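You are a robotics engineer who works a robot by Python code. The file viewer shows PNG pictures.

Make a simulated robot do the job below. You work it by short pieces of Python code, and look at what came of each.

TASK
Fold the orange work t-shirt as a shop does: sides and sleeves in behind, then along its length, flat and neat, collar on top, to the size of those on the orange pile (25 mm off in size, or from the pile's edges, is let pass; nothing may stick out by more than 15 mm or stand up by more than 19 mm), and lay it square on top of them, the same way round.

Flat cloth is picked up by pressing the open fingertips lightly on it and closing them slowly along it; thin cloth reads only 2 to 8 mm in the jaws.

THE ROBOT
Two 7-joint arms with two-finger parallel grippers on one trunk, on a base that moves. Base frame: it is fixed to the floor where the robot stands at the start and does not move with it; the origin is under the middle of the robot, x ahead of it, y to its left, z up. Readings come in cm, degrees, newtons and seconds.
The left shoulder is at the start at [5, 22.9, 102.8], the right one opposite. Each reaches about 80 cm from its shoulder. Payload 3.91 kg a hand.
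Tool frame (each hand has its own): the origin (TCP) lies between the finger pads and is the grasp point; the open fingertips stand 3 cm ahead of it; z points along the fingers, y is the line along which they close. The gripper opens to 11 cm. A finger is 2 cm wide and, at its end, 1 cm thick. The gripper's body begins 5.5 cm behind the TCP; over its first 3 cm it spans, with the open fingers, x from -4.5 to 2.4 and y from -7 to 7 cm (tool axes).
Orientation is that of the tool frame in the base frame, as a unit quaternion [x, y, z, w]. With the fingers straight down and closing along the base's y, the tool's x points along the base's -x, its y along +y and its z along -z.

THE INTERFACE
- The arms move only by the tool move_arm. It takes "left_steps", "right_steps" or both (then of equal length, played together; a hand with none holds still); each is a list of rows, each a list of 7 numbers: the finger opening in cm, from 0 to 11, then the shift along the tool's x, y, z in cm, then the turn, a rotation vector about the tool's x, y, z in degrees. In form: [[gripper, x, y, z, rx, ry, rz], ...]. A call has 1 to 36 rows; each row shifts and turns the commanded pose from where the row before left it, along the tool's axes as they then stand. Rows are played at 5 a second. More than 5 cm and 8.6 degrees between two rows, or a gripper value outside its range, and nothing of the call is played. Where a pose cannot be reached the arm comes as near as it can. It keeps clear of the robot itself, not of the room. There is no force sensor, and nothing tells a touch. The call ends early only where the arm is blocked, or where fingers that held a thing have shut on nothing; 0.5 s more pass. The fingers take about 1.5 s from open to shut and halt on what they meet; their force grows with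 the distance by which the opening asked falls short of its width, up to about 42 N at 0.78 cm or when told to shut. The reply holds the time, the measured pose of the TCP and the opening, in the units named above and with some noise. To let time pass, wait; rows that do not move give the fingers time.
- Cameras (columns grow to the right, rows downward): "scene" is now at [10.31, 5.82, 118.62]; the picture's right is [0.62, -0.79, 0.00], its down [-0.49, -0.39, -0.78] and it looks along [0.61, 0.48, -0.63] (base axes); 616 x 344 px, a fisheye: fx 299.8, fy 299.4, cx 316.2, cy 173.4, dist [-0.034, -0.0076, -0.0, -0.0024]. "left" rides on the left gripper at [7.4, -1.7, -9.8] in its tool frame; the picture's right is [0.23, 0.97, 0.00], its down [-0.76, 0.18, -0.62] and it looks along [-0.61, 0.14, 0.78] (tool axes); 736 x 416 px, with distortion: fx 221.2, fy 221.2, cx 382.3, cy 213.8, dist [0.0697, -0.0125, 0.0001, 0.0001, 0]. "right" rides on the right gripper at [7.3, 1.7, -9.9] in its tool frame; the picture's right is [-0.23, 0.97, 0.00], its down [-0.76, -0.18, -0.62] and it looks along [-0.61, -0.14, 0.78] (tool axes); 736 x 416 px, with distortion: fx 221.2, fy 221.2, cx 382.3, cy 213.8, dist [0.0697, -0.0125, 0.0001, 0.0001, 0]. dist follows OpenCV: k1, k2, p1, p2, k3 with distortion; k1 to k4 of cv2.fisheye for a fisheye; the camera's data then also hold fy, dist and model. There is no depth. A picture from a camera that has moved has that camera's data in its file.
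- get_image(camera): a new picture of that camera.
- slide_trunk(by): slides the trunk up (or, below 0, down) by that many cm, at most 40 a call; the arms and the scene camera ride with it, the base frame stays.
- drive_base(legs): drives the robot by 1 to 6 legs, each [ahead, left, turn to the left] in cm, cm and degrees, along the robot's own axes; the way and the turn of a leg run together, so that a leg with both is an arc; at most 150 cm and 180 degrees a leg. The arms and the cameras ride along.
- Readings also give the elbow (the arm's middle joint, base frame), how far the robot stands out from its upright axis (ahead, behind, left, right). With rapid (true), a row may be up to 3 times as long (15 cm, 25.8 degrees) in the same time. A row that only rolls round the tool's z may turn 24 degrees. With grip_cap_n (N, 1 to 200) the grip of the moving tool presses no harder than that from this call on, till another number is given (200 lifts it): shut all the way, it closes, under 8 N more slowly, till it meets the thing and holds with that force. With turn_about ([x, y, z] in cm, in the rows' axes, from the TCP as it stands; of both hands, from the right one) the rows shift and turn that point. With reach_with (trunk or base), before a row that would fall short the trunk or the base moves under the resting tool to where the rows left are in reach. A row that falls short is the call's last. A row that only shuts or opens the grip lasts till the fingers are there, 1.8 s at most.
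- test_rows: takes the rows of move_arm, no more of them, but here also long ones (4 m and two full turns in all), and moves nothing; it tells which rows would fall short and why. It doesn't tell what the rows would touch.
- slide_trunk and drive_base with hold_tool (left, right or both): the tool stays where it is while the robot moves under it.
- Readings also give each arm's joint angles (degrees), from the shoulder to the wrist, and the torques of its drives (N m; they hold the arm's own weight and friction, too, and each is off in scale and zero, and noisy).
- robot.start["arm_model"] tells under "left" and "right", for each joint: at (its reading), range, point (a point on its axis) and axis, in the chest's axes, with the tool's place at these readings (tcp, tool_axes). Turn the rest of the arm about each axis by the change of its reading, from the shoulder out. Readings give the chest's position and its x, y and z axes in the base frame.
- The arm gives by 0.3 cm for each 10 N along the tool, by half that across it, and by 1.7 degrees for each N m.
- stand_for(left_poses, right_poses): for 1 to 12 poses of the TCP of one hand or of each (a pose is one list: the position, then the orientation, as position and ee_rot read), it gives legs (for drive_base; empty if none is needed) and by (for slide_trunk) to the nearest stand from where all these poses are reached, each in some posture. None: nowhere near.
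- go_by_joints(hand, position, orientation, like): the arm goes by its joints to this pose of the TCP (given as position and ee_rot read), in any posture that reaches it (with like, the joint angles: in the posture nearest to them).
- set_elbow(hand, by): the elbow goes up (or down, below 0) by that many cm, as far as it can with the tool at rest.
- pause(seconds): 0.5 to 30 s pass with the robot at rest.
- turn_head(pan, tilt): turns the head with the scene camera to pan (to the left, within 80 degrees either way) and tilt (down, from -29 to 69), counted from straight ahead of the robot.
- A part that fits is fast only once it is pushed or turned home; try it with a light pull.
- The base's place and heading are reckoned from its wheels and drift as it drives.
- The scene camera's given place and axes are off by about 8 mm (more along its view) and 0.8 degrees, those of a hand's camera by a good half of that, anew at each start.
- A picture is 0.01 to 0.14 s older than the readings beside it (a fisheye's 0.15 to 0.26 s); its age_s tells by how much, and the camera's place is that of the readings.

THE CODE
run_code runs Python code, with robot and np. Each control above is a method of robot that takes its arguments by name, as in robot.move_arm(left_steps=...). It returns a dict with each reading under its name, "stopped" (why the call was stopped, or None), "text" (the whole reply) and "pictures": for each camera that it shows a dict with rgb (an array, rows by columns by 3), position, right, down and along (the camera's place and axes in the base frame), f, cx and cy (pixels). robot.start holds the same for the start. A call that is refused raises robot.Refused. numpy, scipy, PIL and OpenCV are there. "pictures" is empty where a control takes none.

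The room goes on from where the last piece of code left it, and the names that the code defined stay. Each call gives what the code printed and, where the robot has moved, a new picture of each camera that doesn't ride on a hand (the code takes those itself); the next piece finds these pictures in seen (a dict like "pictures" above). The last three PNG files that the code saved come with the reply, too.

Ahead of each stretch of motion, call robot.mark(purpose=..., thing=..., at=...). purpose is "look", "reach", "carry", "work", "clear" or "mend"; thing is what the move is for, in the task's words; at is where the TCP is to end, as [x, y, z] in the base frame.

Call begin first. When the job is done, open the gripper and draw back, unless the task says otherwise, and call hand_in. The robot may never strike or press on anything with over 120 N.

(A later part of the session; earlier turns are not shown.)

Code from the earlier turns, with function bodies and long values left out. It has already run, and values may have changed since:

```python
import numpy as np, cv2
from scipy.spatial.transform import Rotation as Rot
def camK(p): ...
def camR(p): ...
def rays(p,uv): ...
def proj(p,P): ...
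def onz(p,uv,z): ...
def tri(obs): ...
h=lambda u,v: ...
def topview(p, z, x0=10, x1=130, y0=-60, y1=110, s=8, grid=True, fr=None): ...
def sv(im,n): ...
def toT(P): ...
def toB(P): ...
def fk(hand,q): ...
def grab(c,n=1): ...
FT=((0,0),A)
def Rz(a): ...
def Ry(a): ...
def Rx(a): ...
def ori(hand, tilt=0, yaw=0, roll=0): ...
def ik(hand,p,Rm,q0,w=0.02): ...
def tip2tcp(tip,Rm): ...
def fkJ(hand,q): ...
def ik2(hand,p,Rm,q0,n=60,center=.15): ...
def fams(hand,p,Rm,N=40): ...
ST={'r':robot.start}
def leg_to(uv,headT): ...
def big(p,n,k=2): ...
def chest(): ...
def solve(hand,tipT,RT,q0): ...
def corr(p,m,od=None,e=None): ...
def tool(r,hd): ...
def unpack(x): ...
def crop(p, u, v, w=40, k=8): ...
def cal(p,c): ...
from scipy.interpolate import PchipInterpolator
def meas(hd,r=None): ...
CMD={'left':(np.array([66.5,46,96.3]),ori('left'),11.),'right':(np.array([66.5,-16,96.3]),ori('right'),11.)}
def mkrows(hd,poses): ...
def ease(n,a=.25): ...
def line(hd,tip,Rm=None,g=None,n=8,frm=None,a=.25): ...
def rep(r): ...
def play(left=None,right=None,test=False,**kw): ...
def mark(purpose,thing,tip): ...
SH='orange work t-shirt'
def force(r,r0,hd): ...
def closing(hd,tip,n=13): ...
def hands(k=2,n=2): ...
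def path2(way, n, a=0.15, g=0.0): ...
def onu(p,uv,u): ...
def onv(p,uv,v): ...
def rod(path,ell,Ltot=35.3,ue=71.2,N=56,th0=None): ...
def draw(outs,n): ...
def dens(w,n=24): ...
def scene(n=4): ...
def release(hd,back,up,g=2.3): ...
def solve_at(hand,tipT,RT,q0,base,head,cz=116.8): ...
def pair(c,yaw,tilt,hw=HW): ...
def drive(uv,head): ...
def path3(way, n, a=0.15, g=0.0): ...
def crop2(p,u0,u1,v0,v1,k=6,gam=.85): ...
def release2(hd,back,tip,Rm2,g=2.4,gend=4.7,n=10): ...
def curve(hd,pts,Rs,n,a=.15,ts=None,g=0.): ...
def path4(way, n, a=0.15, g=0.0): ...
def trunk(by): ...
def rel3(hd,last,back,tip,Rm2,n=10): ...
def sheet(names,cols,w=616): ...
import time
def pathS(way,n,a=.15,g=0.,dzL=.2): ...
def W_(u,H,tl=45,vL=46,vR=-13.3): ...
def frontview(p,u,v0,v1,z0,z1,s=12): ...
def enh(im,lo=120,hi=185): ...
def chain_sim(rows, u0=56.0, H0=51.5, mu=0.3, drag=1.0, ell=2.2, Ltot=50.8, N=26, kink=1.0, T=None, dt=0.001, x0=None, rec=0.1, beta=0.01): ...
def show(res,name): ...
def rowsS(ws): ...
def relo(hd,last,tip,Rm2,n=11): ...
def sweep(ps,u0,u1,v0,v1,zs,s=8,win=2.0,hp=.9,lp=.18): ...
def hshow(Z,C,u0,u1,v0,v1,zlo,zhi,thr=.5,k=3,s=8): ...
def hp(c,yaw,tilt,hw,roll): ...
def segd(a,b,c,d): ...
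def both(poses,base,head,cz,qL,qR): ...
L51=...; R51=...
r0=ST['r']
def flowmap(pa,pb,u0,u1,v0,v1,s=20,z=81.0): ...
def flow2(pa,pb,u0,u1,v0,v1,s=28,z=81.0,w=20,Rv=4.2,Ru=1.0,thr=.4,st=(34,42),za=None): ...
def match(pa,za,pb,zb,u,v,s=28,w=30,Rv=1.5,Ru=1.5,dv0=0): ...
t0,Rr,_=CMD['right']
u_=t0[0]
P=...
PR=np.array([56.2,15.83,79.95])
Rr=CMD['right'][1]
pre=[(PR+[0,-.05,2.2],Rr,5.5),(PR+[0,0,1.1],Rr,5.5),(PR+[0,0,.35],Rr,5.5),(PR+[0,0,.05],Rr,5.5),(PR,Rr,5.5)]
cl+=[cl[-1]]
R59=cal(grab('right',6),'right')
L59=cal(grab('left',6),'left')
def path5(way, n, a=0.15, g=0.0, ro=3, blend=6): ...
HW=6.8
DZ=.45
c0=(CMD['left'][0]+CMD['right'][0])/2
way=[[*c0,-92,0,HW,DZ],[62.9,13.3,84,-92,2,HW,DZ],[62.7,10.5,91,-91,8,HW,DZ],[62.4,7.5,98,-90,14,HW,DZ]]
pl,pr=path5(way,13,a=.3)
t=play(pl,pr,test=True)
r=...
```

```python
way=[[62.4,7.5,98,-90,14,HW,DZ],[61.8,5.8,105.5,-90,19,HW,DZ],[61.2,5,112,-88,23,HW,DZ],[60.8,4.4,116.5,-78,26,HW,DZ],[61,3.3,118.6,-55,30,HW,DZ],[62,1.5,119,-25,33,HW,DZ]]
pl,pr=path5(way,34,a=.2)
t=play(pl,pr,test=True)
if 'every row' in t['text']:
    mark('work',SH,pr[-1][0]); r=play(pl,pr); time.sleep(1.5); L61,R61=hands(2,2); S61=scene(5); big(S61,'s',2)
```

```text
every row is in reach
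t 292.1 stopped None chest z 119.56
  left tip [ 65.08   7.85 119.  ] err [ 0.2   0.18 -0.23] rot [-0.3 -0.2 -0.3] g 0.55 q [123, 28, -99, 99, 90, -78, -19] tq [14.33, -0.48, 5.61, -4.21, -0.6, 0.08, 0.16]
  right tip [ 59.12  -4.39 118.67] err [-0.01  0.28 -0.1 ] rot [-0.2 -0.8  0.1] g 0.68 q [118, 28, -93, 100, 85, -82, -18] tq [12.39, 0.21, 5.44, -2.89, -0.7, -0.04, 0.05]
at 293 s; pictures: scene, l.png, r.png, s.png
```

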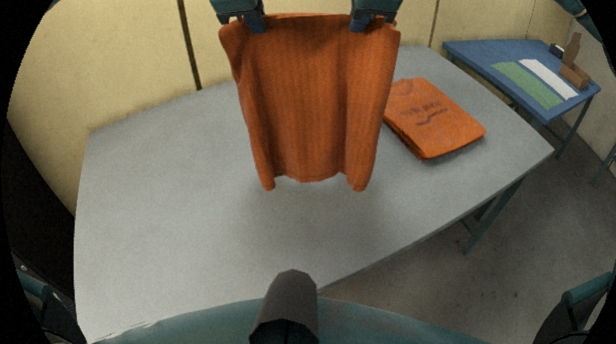

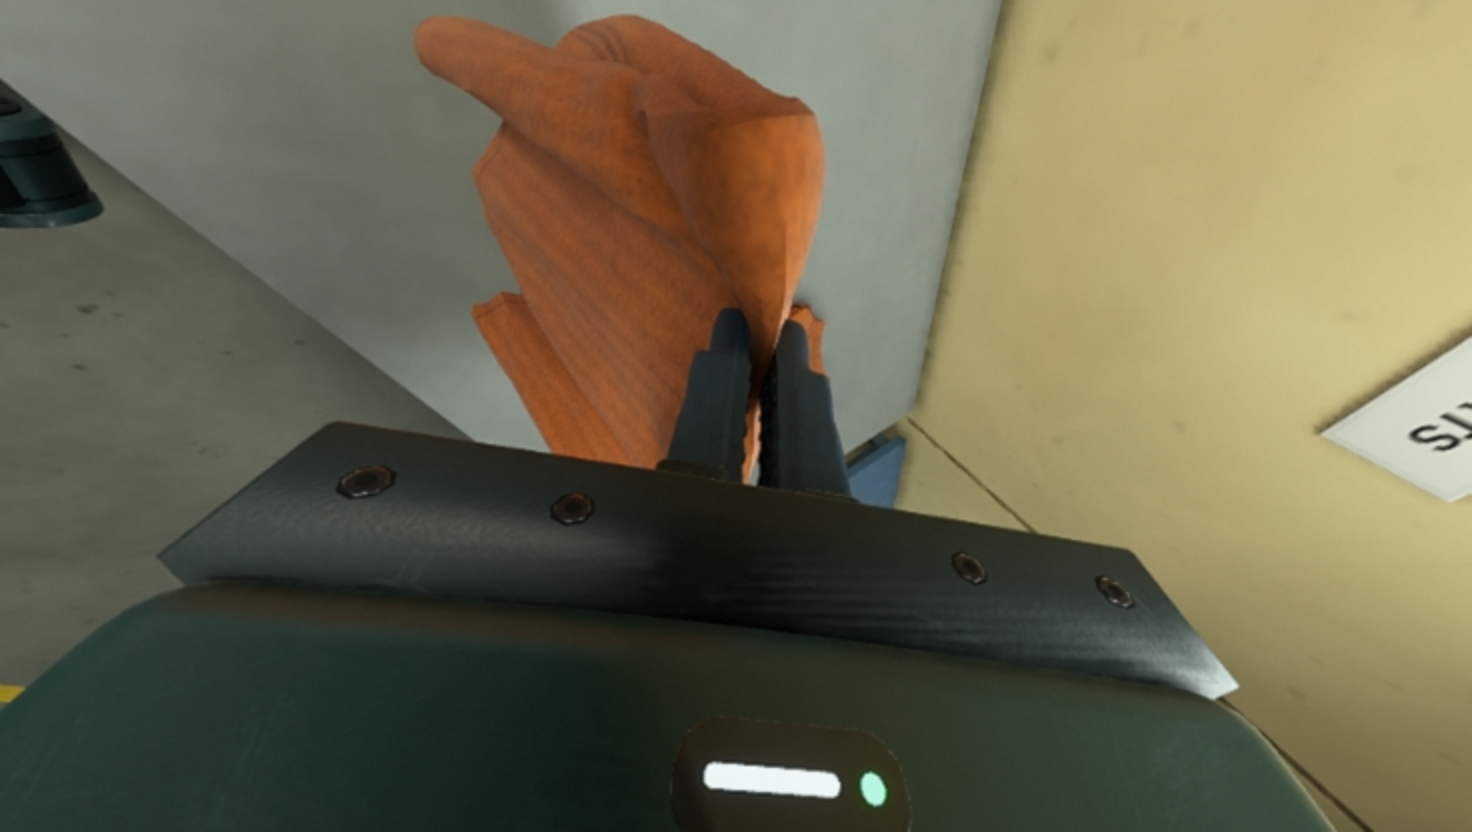

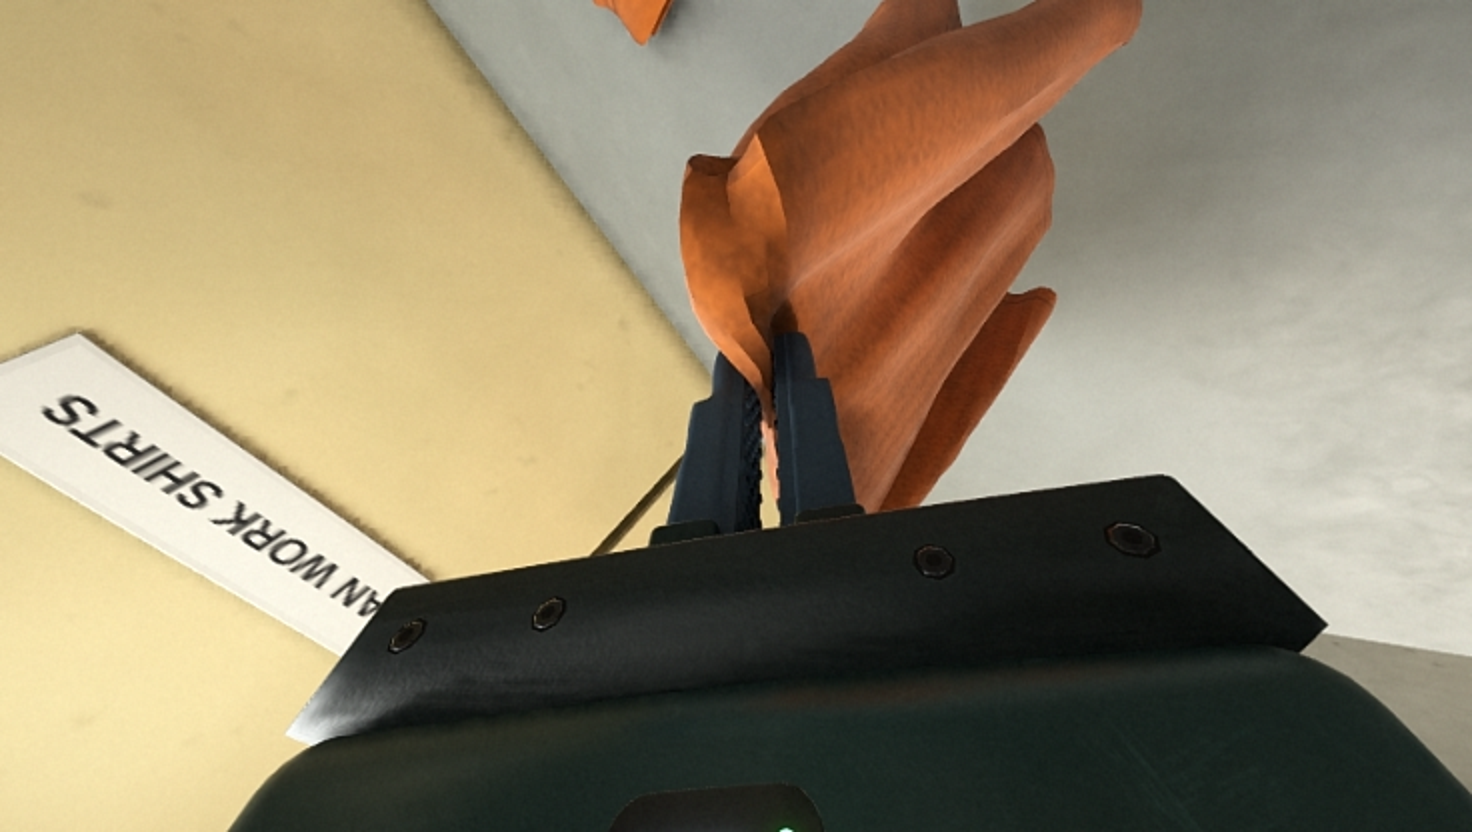

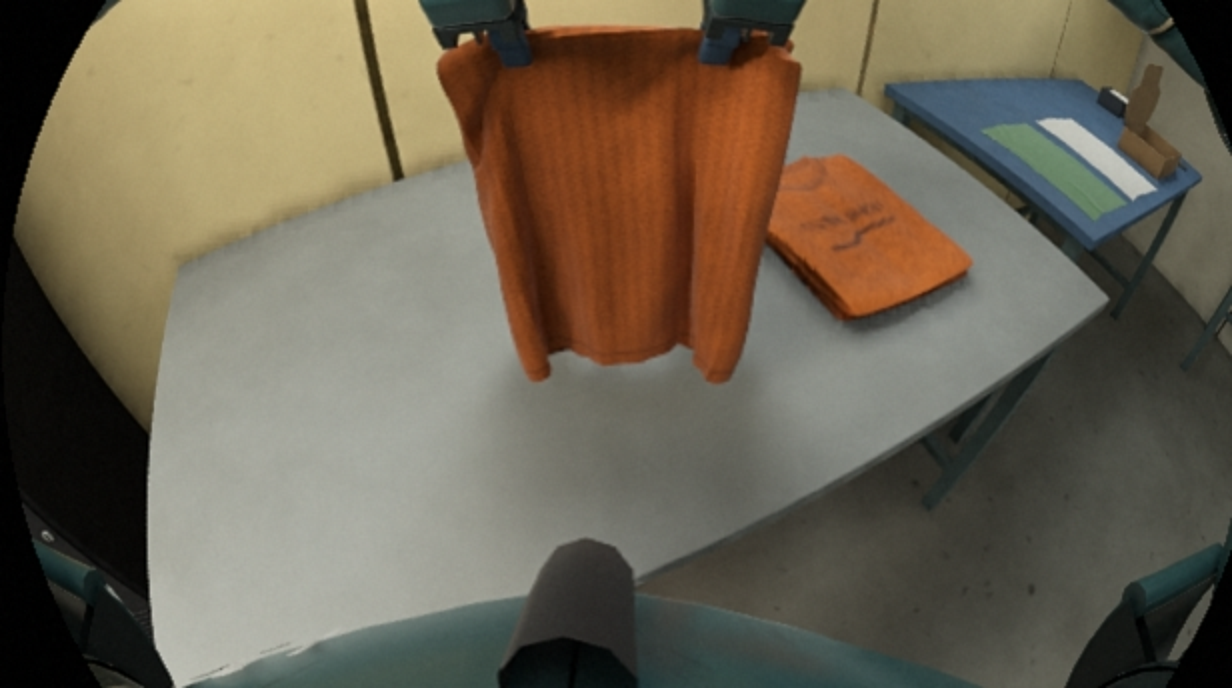

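```python
S61=scene(10); L61=cal(grab('left',5),'left'); R61=cal(grab('right',5),'right')
sv(crop2(S61,410,830,0,410,k=6,gam=.65),'s')
sv(np.hstack([crop2(L61,400,860,0,480,k=3.5,gam=.7),crop2(R61,660,1160,0,520,k=3.5,gam=.7)[:840]]),'a')
cH=np.array([62.1,1.7,0]); Q=Rz(25)
loc=lambda X:Q@(toT(X)-cH)
for nm,o in [('L roll tip',[(S61,h(537,380)),(L61,h(417,40))]),('R roll tip',[(S61,h(718,382)),(R61,h(1142,10))]),('R roll tip via L',[(S61,h(718,382)),(L61,h(473,310))]),('L roll via R',[(S61,h(537,380)),(R61,h(1055,292))]),
 ('mid via L',[(S61,h(605,363)),(L61,h(474,175))]),('mid via R',[(S61,h(625,363)),(R61,h(1054,170))]),('L lobe',[(S61,h(440,65)),(L61,h(740,118))]),('R lobe',[(S61,h(800,66)),(R61,h(758,135))])]:
    X,e=tri(o); print(nm,loc(X).round(1),e)
```

```text
L roll tip [-4.8  8.  87.1] [0.09, 0.09]
R roll tip [-6.2 -9.7 88.3] [0.11, 0.11]
R roll tip via L [-5.4 -9.7 87.3] [0.05, 0.05]
L roll via R [-5.1  7.7 87.1] [0.45, 0.45]
mid via L [-3.4  1.3 88.1] [0.07, 0.07]
mid via R [-3.3 -1.3 87.2] [0.76, 0.76]
L lobe [ -1.4  12.3 118.6] [0.06, 0.06]
R lobe [ -1.5 -13.1 118.5] [0.28, 0.28]
at 293 s; pictures: s.png, a.png
```

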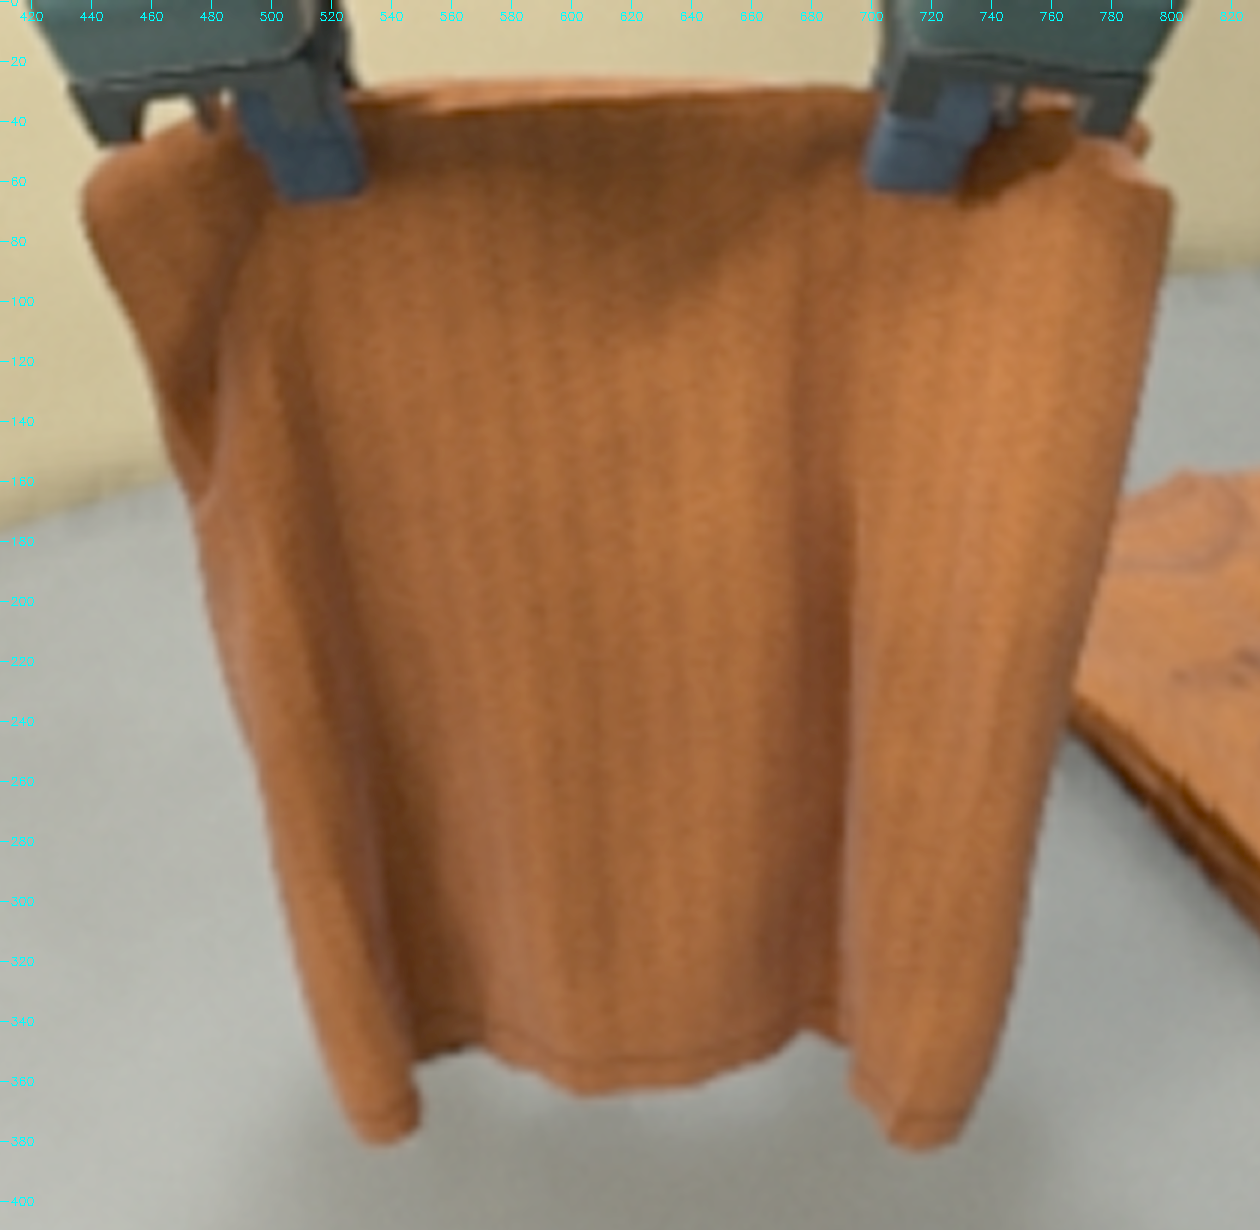

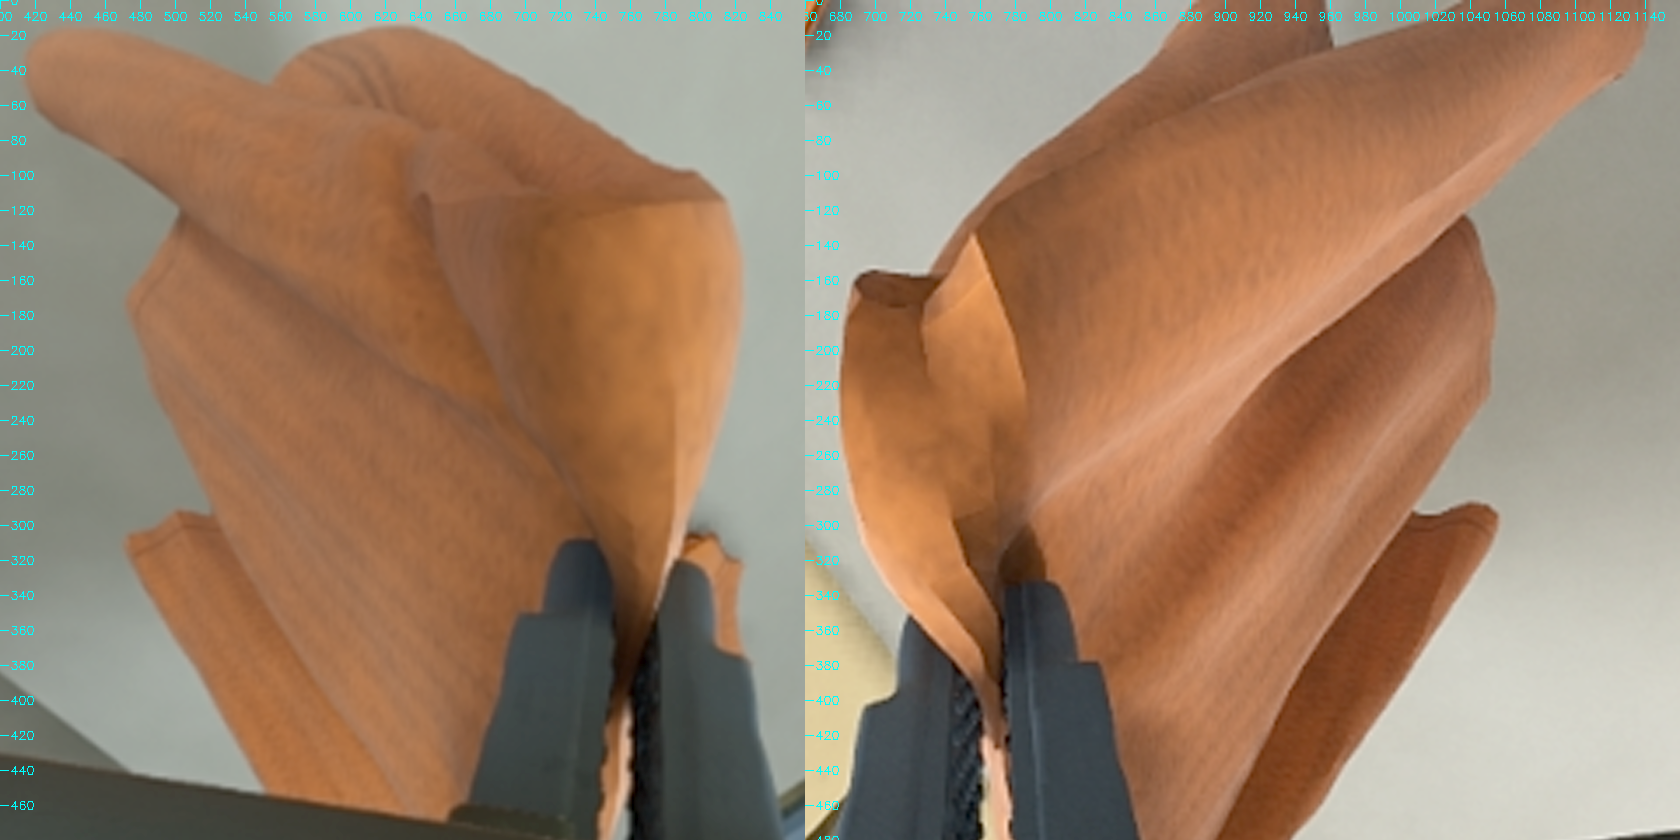

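```python
mark('carry',SH,[70.5,-47.5,119])
r=drive((18.4,-40.5),0.5)
time.sleep(1.5)
S62=scene(8); big(S62,'s',2); sv(topview(S62,83.3,48,102,-62,-18,s=20,fr=FT),'a'); L62,R62=hands(2,2)
```

```text
leg [ 17.7 -62.4  25.4]
base [ 18.38 -40.45 119.56] 1.1999999999999993
t 298.8 stopped None chest z 119.57
  left tip [ 71.16 -32.22 119.06] err [ 0.14  0.28 -0.17] rot [-0.  -0.3 -0.4] g 0.55 q [123, 28, -99, 99, 90, -78, -19] tq [14.02, -0.47, 5.9, -3.94, -0.48, 0.08, 0.11]
  right tip [ 71.22 -45.83 118.67] err [-0.11  0.27 -0.1 ] rot [ 0.2 -0.8  0.1] g 0.68 q [118, 28, -93, 100, 85, -83, -18] tq [11.99, 0.34, 5.45, -2.76, -0.69, 0.05, 0.03]
at 300 s; pictures: scene, a.png, l.png, r.png
```

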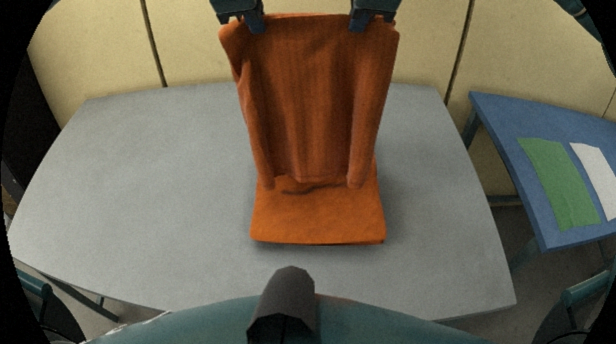

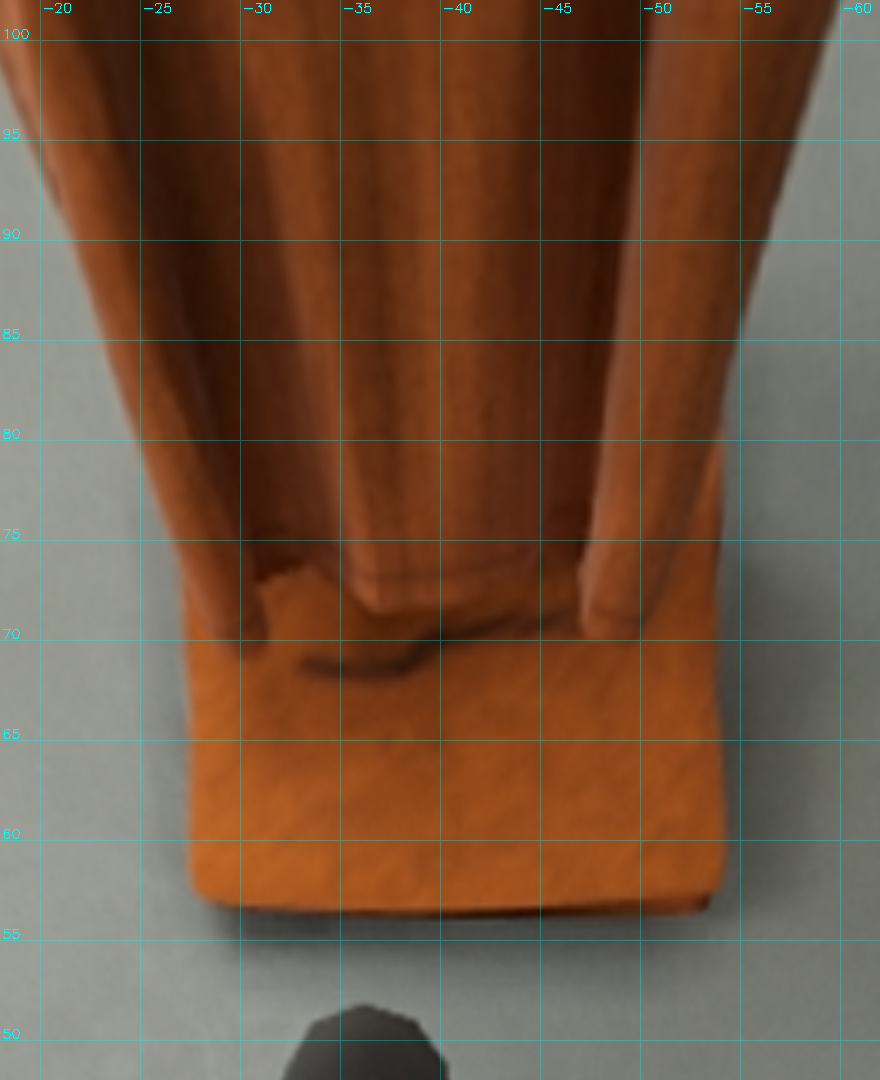

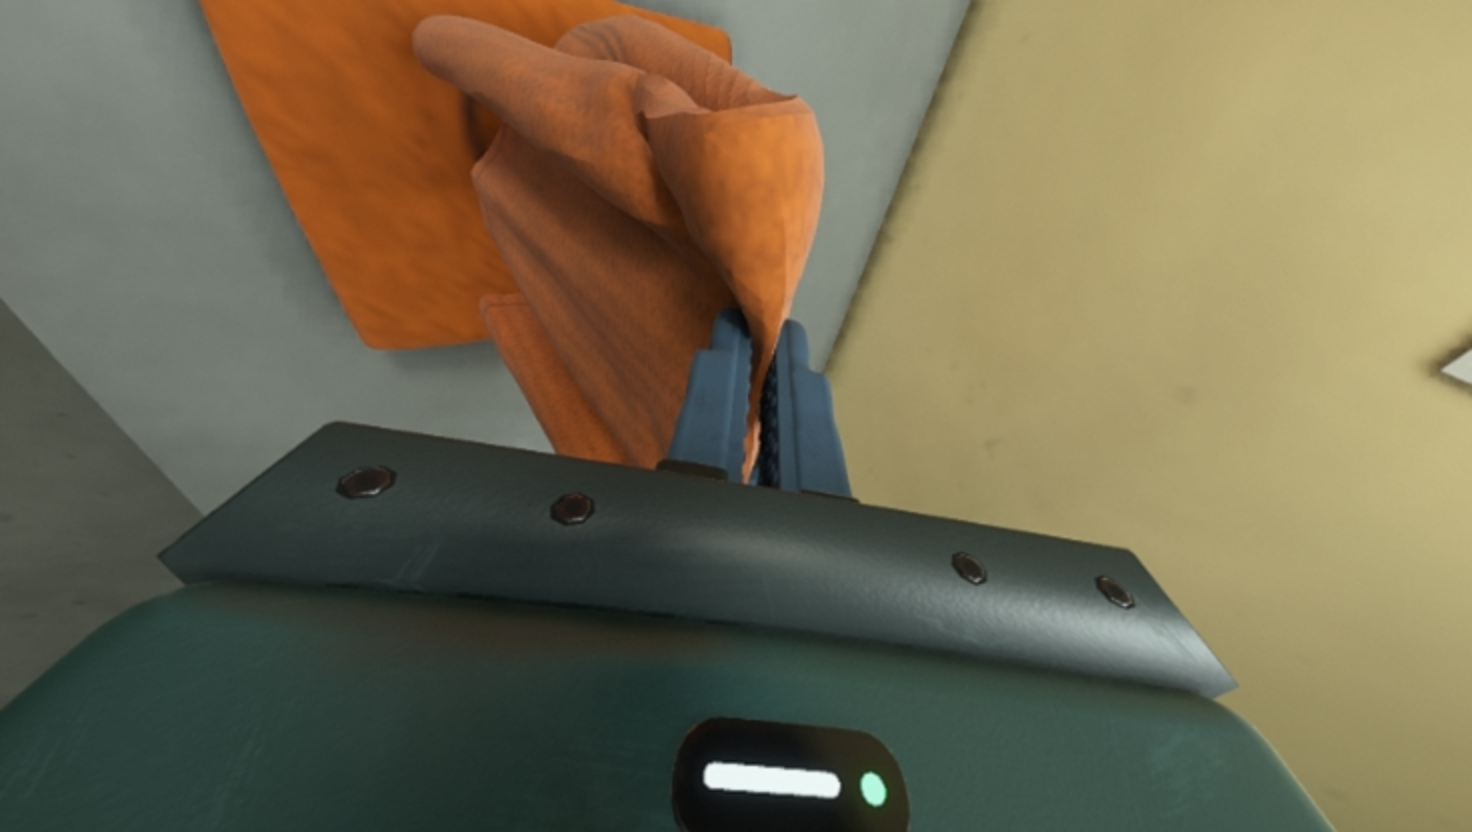

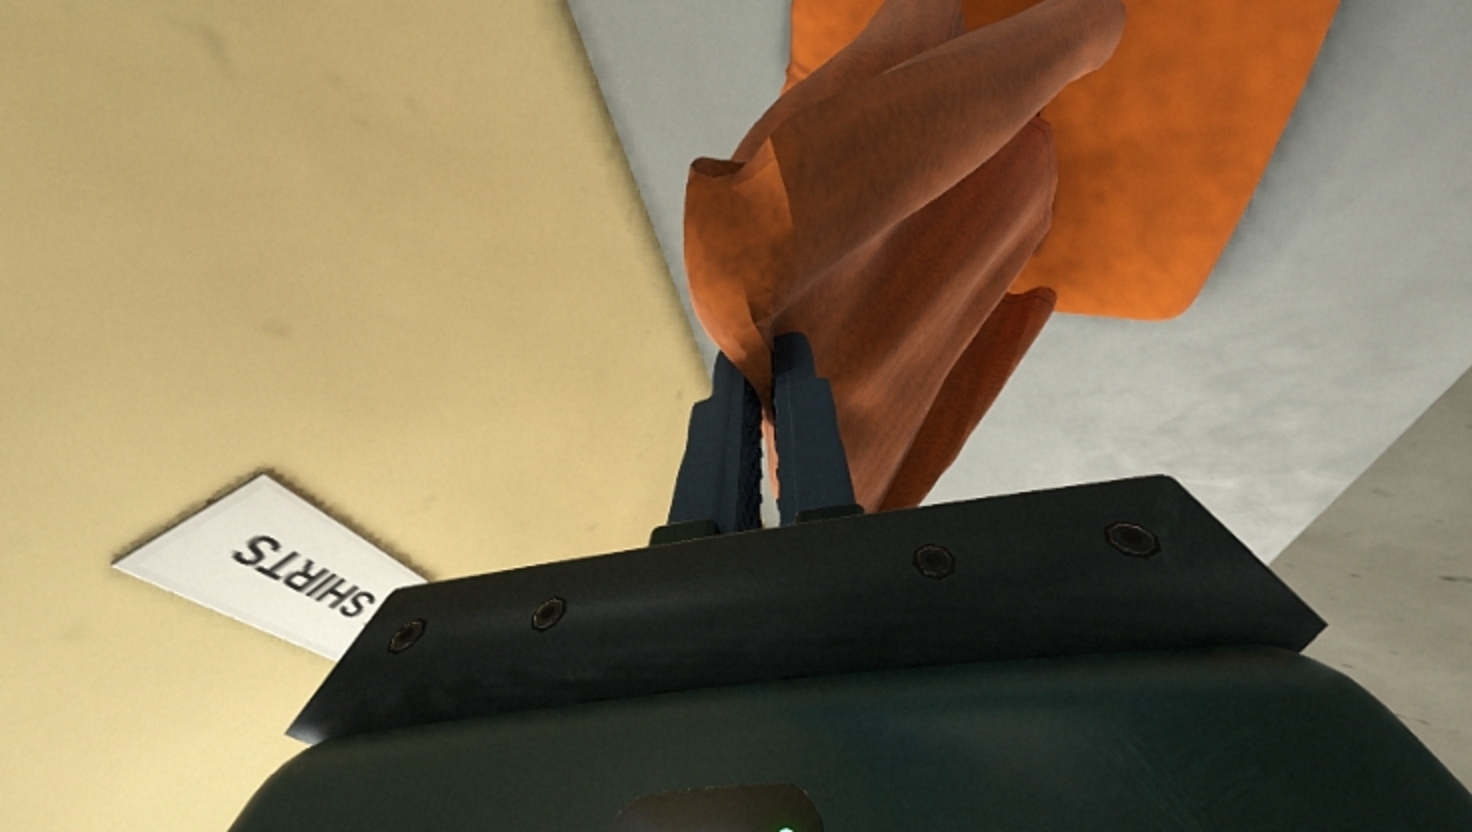

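```python
S63=scene(); big(S63,'s',2); L63,R63=hands()
print(meas('left')[0],meas('right')[0])
```

```text
[ 71.16 -32.22 119.06] [ 71.22 -45.83 118.67]
at 300 s; pictures: s.png, l.png, r.png
```

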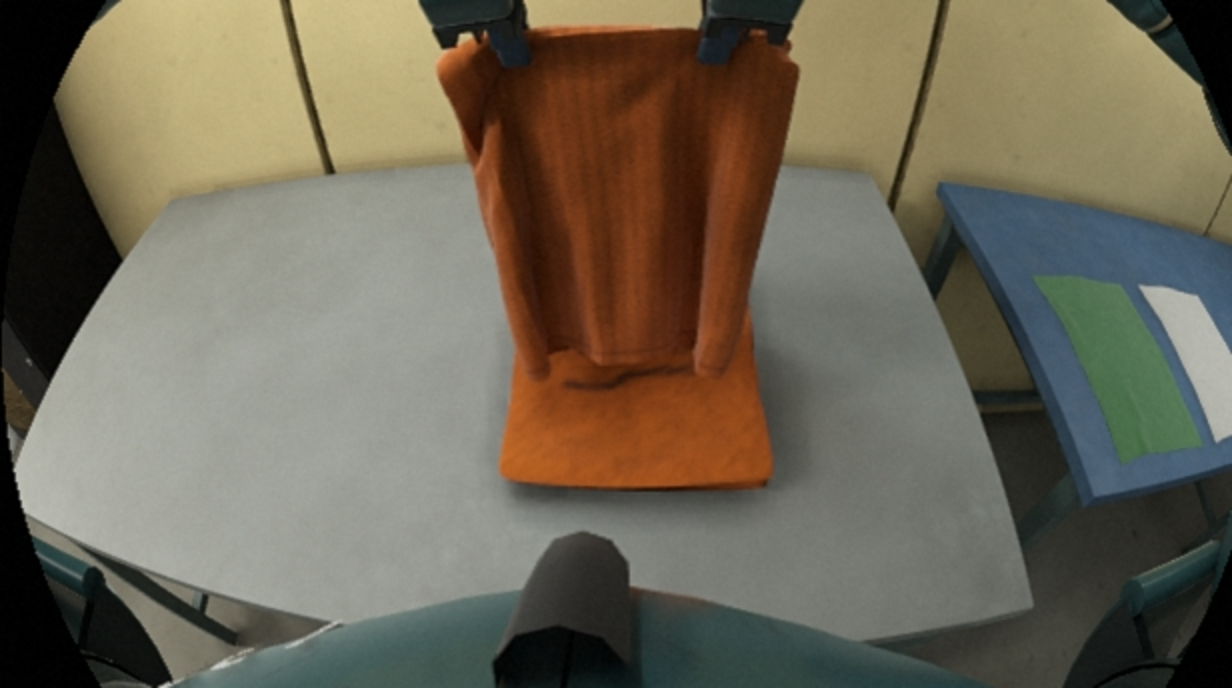

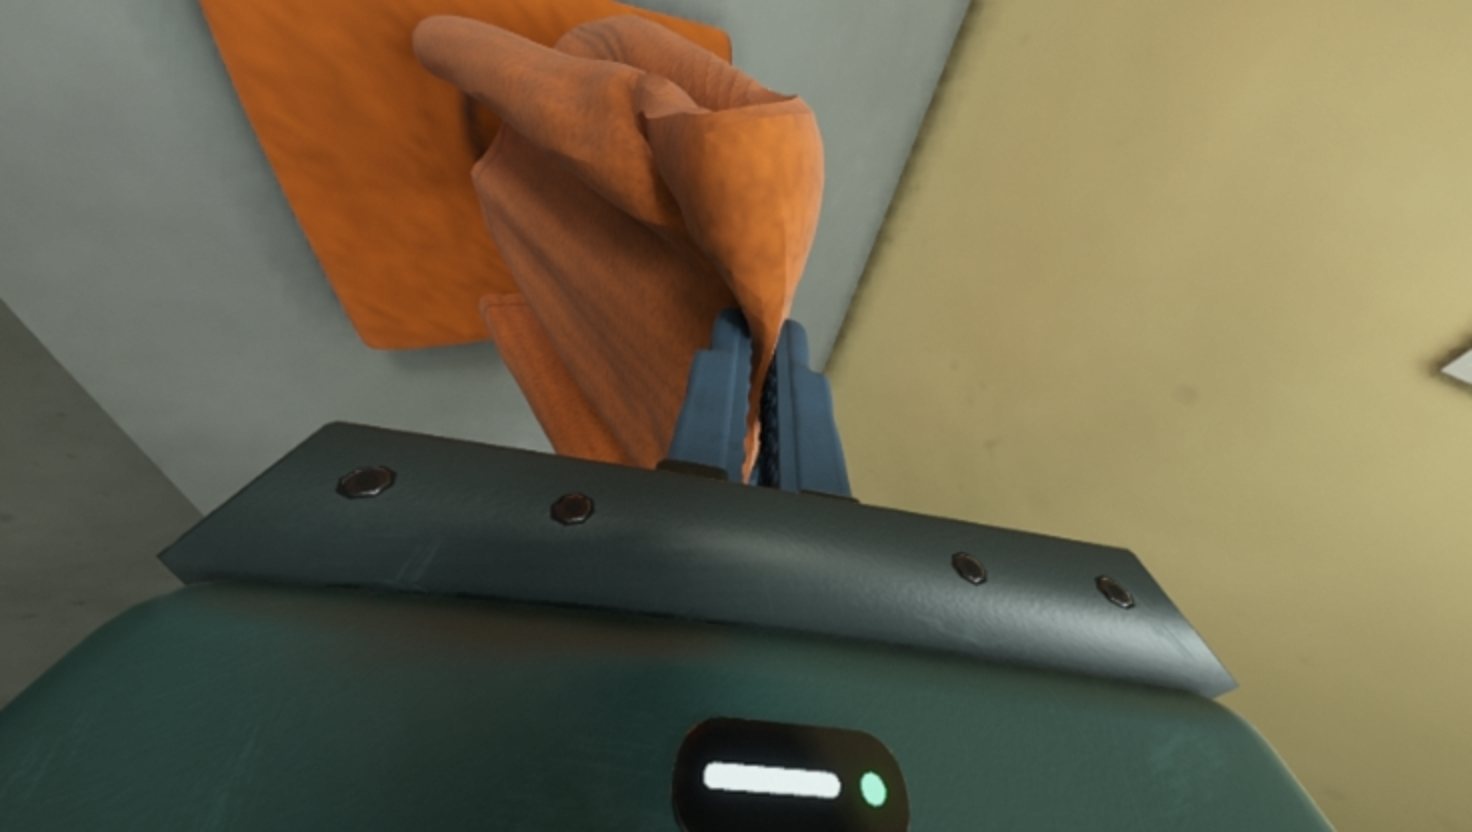

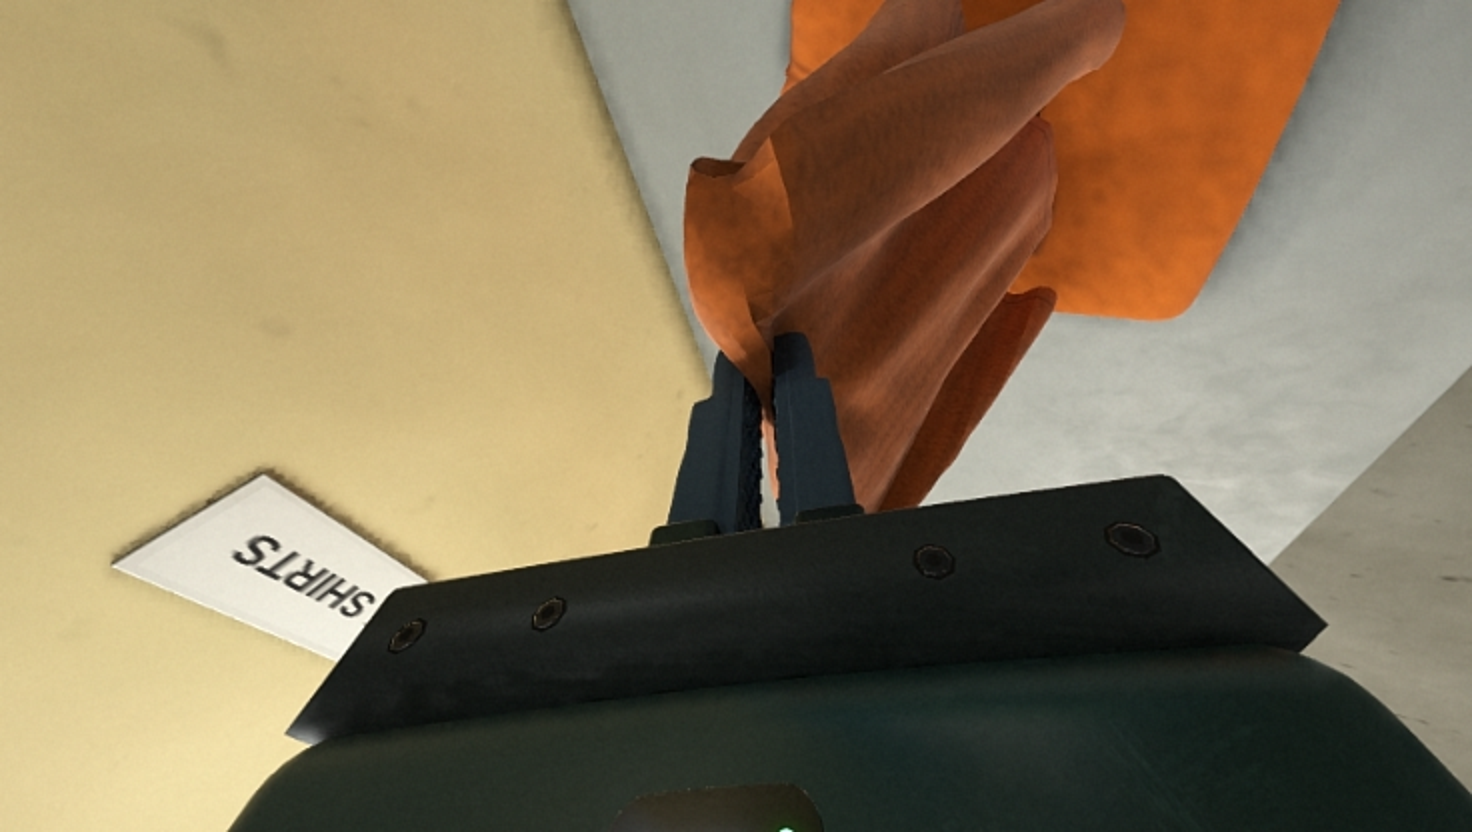

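```python
c0=(CMD['left'][0]+CMD['right'][0])/2; print(c0)
def mkway(U,tl):
    return [[*c0,1,33,6.8,.45],[c0[0]+.45*(U-c0[0]),-39.6,120.2,.8,33+.5*(tl-33),6.8,.45],[U-4,-39.9,118.6,.7,tl-3,6.8,.45],[U,-39.9,115.2,.7,tl,6.8,.45],[U-.5,-39.9,113,.7,tl,6.8,.45]]
for U,tl in ((103,78),(101,75),(100,70),(99,65)):
    l,r_=path5(mkway(U,tl),20,a=.25)
    print('---',U,tl); play(l,r_,test=True)
print(ST['r']['text'])
```

```text
[ 71.17 -39.3  119.  ]
--- 103 78
every row is in reach
--- 101 75
every row is in reach
--- 100 70
every row is in reach
--- 99 65
every row is in reach
time_s: 298.8
left_position: [76.42, -4.65, 121.56]
left_ee_rot: [0.54, 0.791, 0.224, 0.181]
left_gripper_width: 0.55
left_joint angles: [123.3, 27.9, -98.6, 98.9, 89.7, -78.3, -19.3]
left_joint torques: [14.02, -0.47, 5.9, -3.94, -0.48, 0.08, 0.11]
left_elbow: [44.6, 13.1, 134.89]
right_position: [81.53, -17.62, 121.16]
right_ee_rot: [0.8, -0.524, 0.139, -0.257]
right_gripper_width: 0.68
right_joint angles: [118.4, 28.1, -92.8, 100.0, 85.3, -82.6, -17.8]
right_joint torques: [11.99, 0.34, 5.45, -2.76, -0.69, 0.05, 0.03]
right_elbow: [73.22, -52.4, 132.91]
trunk travel left (down, up): [-41.6, 8.7]
robot x, y, heading: [31.57, -30.98, 22.5]
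stands out: [54.0, 30.0, 42.0, 42.0]
chest position: [31.82, -31.01, 119.57]
chest axes: [[0.9226, 0.3857, -0.0003], [-0.3857, 0.9226, 0.0007], [0.0005, -0.0005, 1.0]]
head pan, tilt: [0.0, 48.0]
at 300 s; pictures: scene
```

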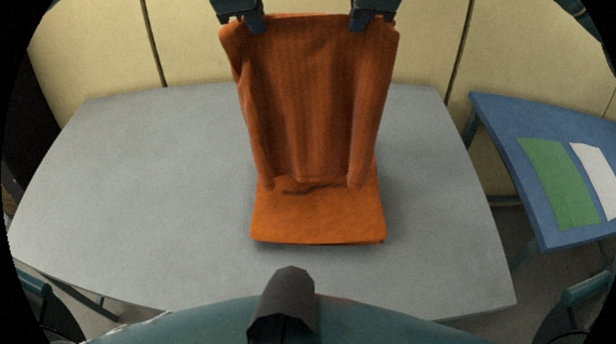

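```python
for U,tl in ((103,66),(103,58),(102,58),(101,58)):
    l,r_=path5(mkway(U,tl),20,a=.25)
    print('---',U,tl); play(l,r_,test=True)
for U,tl in ((103,66),(102,60)):
    way=mkway(U,tl)+[[U-5,-40,111.3,.7,tl-2,6.8,.45],[92,-40.1,108.3,.7,60,6.8,.45],[86,-40.1,104,.7,58,6.8,.45],[79,-40.2,98,.7,58,6.8,.45],[73,-40.3,92,.7,58,6.8,.45],[68,-40.3,87.6,.7,58,6.8,.45],[63,-40.4,86,.7,58,6.8,.45],[59.6,-40.4,85.3,.7,58,6.8,.45]]
    l,r_=path5(way,36,a=.1); print('=== whole',U,tl); play(l,r_,test=True)
for j in robot.start['arm_model']['left']['joints'] if 'joints' in robot.start['arm_model']['left'] else []: print(j.get('range'))
```

```text
--- 103 66
left hand would fall short: row 16, 17 (row 16: the arm is stretched; short by 0.8 cm and 0.0 degrees; no clear posture reaches the last pose from here; it does with the base 10.0 cm ahead and 0.0 to the left; with reach_with the robot looks for a place from which the rows are in reach)
--- 103 58
left hand would fall short: row 15, 16 (row 15: the arm is stretched; short by 1.5 cm and 1.0 degrees; no clear posture reaches the last pose from here; it does with the base 10.0 cm ahead and 0.0 to the left; with reach_with the robot looks for a place from which the rows are in reach)
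right hand would fall short: row 16, 17 (row 16: the arm is stretched; short by 2.3 cm and 1.0 degrees; no clear posture reaches the last pose from here; it does with the base 10.0 cm ahead and 0.0 to the left; with reach_with the robot looks for a place from which the rows are in reach)
--- 102 58
left hand would fall short: row 16 (row 16: the arm is stretched; short by 2.4 cm and 1.0 degrees; no clear posture reaches the last pose from here; it does with the base 10.0 cm ahead and 0.0 to the left; with reach_with the robot looks for a place from which the rows are in reach)
right hand would fall short: row 16 (row 16: the arm is stretched; short by 0.5 cm and 0.0 degrees; another posture of the arm reaches the last pose; with reach_with the robot looks for a place from which the rows are in reach)
--- 101 58
left hand would fall short: row 16 (row 16: the arm is stretched; short by 0.7 cm and 0.0 degrees; another posture of the arm reaches the last pose; with reach_with the robot looks for a place from which the rows are in reach)
=== whole 103 66
left hand would fall short: row 14 (row 14: the arm is stretched; short by 1.7 cm and 1.0 degrees; another posture of the arm reaches the last pose; with reach_with the robot looks for a place from which the rows are in reach)
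=== whole 102 60
left hand would fall short: row 14 (row 14: the arm is stretched; short by 2.6 cm and 1.0 degrees; another posture of the arm reaches the last pose; with reach_with the robot looks for a place from which the rows are in reach)
right hand would fall short: row 15 (row 15: joint 4 at its end (1 is at the shoulder); short by 1.4 cm and 0.0 degrees; another posture of the arm reaches the last pose; with reach_with the robot looks for a place from which the rows are in reach)
at 300 s; pictures: scene
```

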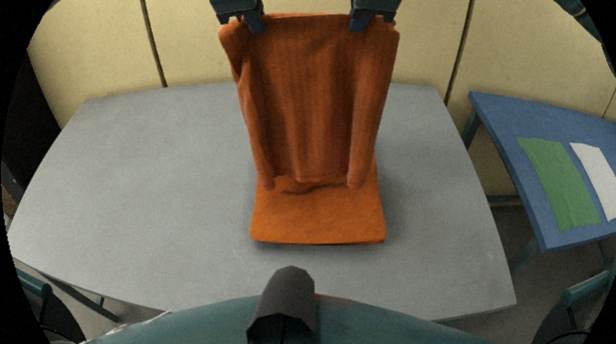

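```python
U,tl=101,70
wayA=mkway(U,tl)+[[97,-40,111.5,.7,68,6.8,.45]]
wayB=[[97,-40,111.5,.7,68,6.8,.45],[92,-40.1,108.6,.7,63,6.8,.45],[86,-40.1,104,.7,60,6.8,.45],[79,-40.2,98,.7,58,6.8,.45],[73,-40.3,92,.7,58,6.8,.45],[68,-40.3,87.6,.7,58,6.8,.45],[63,-40.4,86,.7,58,6.8,.45],[59.6,-40.4,85.3,.7,58,6.8,.45]]
l,r_=path5(wayA+wayB[1:],36,a=.1); t1=play(l,r_,test=True)
l,r_=path5(wayA,26,a=.28); t2=play(l,r_,test=True)
if 'every row' in t1['text'] and 'every row' in t2['text']:
    mark('carry','orange work t-shirt',[59.6,-40.4,85.3])
    r=play(l,r_)
    S64=scene(); big(S64,'s',2); L64,R64=hands()
```

```text
every row is in reach
every row is in reach
t 305.7 stopped None chest z 119.62
  left tip [ 97.14 -33.1  111.73] err [0.23 0.1  0.  ] rot [-0.1 -0.4 -0.5] g 0.53 q [100, 9, -110, 56, 41, -39, -10] tq [19.71, 0.31, 5.09, -2.77, -0.62, 0.14, -0.03]
  right tip [ 97.13 -46.35 111.49] err [0.05 0.45 0.22] rot [ 0.1 -1.1  0.2] g 0.67 q [96, 14, -103, 60, 34, -43, -12] tq [16.86, 1.34, 5.08, -1.71, -0.94, 0.02, 0.08]
at 307 s; pictures: scene, s.png, l.png, r.png
```

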